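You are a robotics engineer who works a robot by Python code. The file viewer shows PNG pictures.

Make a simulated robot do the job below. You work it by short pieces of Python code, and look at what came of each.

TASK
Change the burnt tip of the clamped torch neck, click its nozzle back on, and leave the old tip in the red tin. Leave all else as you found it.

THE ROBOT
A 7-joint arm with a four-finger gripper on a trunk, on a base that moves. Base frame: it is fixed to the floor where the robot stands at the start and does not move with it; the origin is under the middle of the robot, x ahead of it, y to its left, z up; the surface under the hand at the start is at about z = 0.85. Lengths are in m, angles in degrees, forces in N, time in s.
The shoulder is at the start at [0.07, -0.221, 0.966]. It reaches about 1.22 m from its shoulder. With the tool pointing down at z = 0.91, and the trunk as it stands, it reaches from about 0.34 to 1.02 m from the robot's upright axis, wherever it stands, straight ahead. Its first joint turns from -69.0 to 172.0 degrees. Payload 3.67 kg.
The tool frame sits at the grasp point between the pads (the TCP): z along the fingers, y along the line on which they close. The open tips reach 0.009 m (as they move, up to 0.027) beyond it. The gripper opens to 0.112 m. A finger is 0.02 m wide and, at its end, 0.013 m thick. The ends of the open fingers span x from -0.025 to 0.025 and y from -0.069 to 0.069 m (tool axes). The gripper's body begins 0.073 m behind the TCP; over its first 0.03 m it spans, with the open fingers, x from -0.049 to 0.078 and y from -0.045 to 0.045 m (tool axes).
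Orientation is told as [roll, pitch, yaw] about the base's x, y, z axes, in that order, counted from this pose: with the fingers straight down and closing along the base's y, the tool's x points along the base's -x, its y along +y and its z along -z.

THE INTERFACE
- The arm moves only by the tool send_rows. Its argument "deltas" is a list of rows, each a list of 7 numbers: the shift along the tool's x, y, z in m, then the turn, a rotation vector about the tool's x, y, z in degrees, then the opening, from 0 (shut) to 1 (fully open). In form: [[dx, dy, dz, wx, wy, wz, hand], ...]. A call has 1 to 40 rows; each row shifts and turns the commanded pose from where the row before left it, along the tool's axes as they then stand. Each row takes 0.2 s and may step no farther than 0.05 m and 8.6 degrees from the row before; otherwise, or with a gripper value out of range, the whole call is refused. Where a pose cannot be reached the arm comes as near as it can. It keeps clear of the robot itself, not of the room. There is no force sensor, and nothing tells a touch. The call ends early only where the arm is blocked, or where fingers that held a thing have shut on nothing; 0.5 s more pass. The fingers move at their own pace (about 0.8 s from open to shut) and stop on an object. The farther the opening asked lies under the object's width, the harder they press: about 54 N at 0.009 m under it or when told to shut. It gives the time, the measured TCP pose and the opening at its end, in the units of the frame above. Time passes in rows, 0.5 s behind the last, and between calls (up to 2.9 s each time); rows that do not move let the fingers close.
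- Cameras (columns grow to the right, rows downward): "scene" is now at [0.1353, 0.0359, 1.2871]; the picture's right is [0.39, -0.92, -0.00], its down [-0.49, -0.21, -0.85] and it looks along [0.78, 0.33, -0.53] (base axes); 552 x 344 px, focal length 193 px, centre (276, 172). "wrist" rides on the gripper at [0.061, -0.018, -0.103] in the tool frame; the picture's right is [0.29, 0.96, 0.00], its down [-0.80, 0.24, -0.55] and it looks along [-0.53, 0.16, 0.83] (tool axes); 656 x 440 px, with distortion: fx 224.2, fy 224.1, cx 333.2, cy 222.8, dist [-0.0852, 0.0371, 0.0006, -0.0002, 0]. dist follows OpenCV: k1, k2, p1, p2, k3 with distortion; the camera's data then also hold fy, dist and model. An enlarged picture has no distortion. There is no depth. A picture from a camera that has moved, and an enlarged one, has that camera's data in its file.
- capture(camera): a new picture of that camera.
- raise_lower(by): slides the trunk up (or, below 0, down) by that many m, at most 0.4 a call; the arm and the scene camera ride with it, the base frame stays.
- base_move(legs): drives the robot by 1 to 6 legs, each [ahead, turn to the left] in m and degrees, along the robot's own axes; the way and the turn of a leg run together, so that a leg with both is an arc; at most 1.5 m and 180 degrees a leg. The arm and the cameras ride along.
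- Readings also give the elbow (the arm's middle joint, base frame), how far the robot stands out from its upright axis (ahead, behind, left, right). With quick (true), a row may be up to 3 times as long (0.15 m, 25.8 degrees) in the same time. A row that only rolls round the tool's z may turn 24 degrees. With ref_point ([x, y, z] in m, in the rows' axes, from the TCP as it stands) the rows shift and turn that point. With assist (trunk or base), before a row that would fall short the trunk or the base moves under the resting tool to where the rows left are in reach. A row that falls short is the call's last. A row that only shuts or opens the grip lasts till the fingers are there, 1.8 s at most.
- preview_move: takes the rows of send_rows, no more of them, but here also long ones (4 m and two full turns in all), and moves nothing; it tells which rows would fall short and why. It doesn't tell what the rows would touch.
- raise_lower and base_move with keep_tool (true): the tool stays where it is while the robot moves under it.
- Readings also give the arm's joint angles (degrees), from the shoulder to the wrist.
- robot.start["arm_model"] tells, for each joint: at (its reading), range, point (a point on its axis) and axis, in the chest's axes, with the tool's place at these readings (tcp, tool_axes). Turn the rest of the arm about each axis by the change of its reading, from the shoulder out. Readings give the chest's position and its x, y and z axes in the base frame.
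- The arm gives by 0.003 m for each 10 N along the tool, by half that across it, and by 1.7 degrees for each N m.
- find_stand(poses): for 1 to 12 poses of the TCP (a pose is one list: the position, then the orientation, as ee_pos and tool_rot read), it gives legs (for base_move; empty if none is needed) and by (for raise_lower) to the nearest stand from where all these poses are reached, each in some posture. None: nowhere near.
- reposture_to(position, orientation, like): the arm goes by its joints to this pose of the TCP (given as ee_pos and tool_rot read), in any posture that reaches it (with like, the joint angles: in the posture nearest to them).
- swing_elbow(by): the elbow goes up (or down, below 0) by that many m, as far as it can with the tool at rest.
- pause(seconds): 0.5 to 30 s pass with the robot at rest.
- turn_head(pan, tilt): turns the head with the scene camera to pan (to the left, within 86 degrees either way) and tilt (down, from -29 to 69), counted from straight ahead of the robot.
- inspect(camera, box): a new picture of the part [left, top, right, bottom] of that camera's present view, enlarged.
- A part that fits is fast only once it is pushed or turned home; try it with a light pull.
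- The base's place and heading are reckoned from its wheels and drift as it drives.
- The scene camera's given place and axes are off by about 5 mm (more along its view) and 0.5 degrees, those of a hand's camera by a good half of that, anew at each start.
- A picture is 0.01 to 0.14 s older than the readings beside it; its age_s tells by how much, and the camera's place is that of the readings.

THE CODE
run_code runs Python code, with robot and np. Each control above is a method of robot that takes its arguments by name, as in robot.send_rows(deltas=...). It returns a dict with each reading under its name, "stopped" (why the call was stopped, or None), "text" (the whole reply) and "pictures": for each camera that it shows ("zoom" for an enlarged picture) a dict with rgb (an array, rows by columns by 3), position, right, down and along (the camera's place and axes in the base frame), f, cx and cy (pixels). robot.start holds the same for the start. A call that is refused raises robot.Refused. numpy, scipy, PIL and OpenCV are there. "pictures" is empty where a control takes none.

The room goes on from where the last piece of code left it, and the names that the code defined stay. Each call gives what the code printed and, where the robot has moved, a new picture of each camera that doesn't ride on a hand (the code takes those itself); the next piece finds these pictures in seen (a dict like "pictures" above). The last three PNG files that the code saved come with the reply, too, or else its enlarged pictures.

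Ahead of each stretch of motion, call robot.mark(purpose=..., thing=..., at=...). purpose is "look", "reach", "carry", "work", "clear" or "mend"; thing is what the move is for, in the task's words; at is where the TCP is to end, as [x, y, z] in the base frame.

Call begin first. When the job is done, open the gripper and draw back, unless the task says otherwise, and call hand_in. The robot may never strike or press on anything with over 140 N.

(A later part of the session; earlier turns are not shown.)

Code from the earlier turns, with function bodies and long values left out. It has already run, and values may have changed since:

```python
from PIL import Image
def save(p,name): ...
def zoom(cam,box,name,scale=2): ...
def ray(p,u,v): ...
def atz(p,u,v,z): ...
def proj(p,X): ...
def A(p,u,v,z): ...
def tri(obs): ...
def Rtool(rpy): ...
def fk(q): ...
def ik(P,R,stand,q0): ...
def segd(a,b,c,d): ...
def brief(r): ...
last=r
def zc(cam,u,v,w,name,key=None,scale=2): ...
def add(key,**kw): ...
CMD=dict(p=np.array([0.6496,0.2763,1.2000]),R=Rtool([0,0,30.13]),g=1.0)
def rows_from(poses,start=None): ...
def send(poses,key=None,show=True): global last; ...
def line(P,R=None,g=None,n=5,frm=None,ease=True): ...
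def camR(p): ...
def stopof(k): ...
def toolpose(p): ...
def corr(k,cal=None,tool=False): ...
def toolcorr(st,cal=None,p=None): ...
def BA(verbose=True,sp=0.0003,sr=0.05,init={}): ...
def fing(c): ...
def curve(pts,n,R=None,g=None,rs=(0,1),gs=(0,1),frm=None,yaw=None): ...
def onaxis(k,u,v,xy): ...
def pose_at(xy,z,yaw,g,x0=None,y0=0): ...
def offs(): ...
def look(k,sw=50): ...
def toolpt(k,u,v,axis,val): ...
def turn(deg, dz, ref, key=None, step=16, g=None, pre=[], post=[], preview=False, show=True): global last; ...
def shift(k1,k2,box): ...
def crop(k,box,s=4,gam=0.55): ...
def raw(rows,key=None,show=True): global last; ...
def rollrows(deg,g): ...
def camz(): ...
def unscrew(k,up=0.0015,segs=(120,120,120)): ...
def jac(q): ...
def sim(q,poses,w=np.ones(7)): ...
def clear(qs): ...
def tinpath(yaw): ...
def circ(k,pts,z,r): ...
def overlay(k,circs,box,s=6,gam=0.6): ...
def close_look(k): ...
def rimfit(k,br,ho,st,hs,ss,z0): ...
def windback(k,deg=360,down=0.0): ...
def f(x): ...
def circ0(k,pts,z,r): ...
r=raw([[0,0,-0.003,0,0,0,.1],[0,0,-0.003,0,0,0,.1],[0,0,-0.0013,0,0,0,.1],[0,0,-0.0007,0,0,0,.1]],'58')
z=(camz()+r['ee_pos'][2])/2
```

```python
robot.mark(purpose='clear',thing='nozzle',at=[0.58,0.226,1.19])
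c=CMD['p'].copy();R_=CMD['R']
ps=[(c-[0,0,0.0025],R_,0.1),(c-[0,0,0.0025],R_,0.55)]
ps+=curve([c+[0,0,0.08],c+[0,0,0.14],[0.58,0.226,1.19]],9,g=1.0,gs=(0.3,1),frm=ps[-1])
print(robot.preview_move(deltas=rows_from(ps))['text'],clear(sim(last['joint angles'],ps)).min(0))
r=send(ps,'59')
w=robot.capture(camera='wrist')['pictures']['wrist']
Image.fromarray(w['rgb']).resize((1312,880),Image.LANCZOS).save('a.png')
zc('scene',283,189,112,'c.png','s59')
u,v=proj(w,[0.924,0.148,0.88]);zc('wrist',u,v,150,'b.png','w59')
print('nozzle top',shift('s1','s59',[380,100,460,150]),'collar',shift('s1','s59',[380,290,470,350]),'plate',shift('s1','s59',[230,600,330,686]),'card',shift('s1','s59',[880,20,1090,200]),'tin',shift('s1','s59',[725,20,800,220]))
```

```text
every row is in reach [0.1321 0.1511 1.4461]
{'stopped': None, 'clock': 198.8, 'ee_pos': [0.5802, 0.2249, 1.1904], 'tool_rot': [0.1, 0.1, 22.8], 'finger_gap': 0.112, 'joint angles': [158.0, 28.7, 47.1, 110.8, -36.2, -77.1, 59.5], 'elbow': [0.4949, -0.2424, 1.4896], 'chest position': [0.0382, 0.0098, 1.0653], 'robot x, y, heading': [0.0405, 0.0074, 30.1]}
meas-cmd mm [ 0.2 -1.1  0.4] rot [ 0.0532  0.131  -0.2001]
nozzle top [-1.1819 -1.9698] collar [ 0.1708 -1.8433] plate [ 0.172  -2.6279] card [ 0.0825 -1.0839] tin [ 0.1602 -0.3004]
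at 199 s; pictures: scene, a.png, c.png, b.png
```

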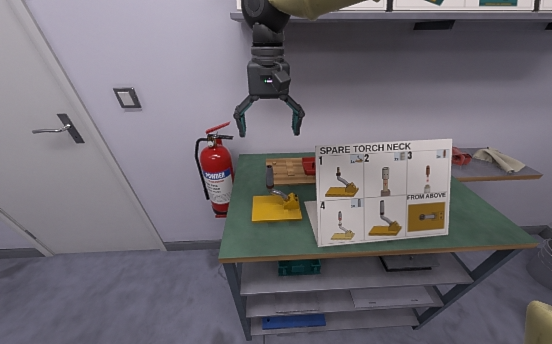

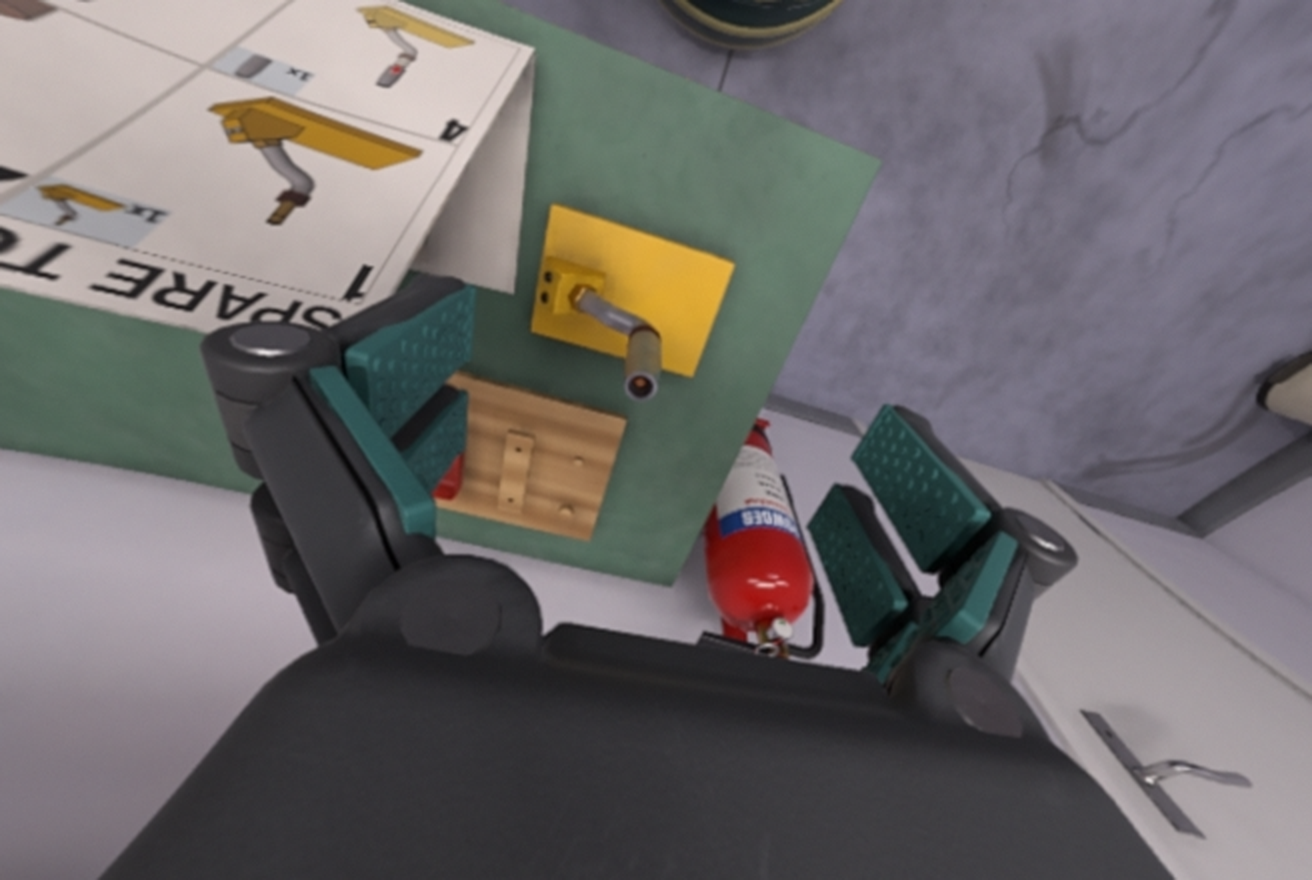

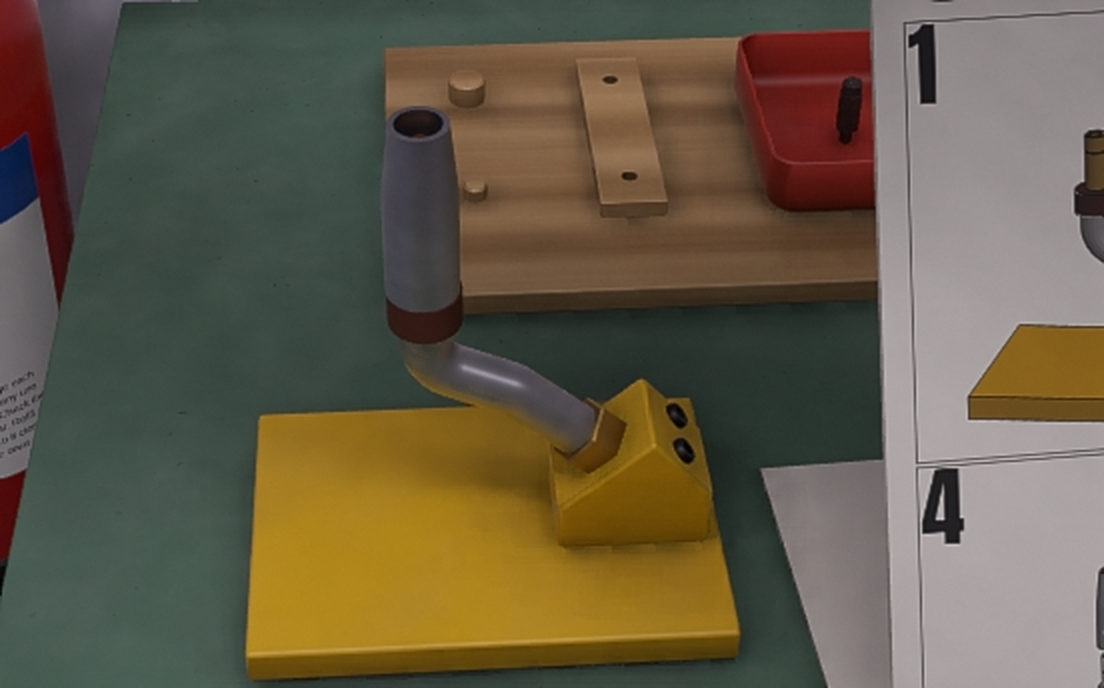

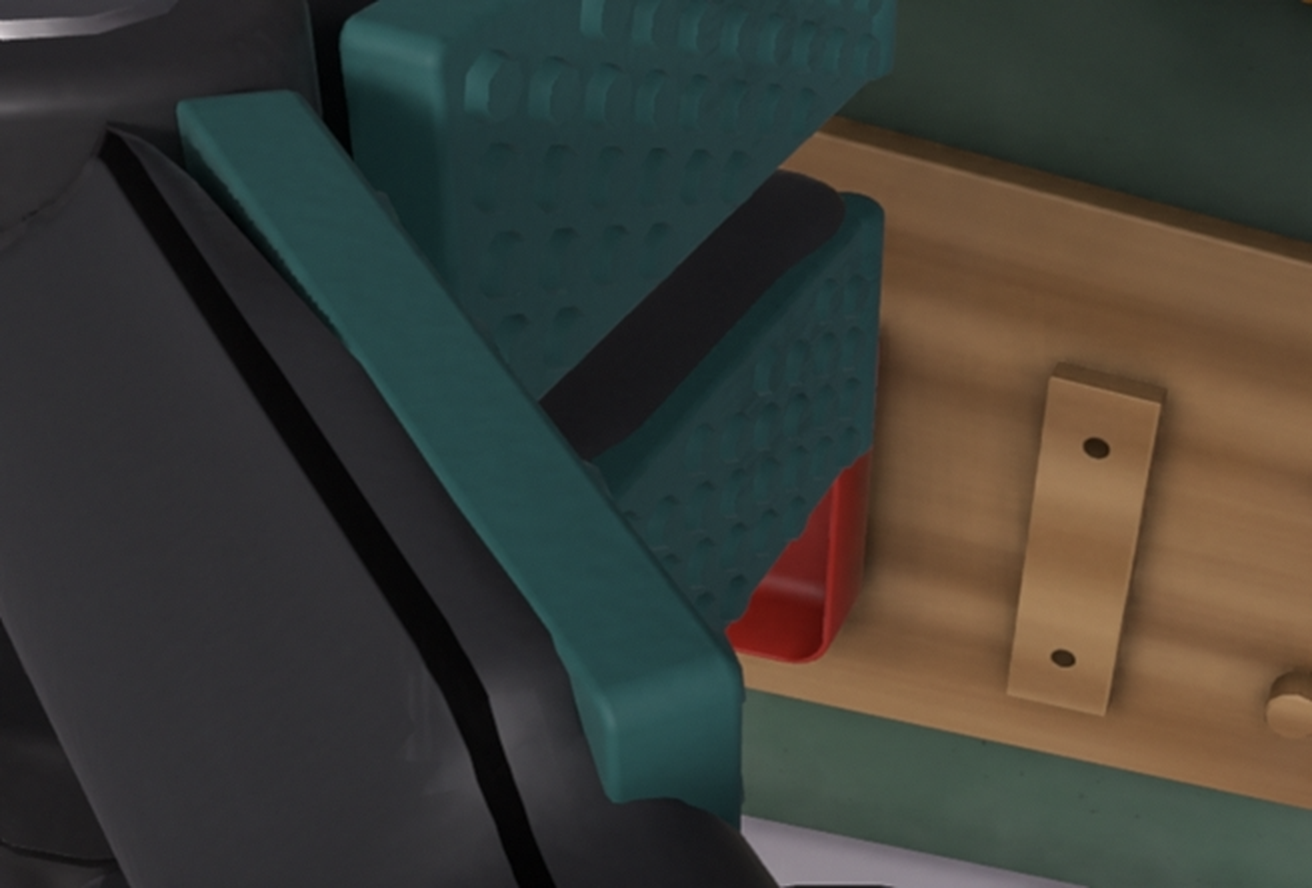

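Request:
hand_in()

```text
Handed in.
```

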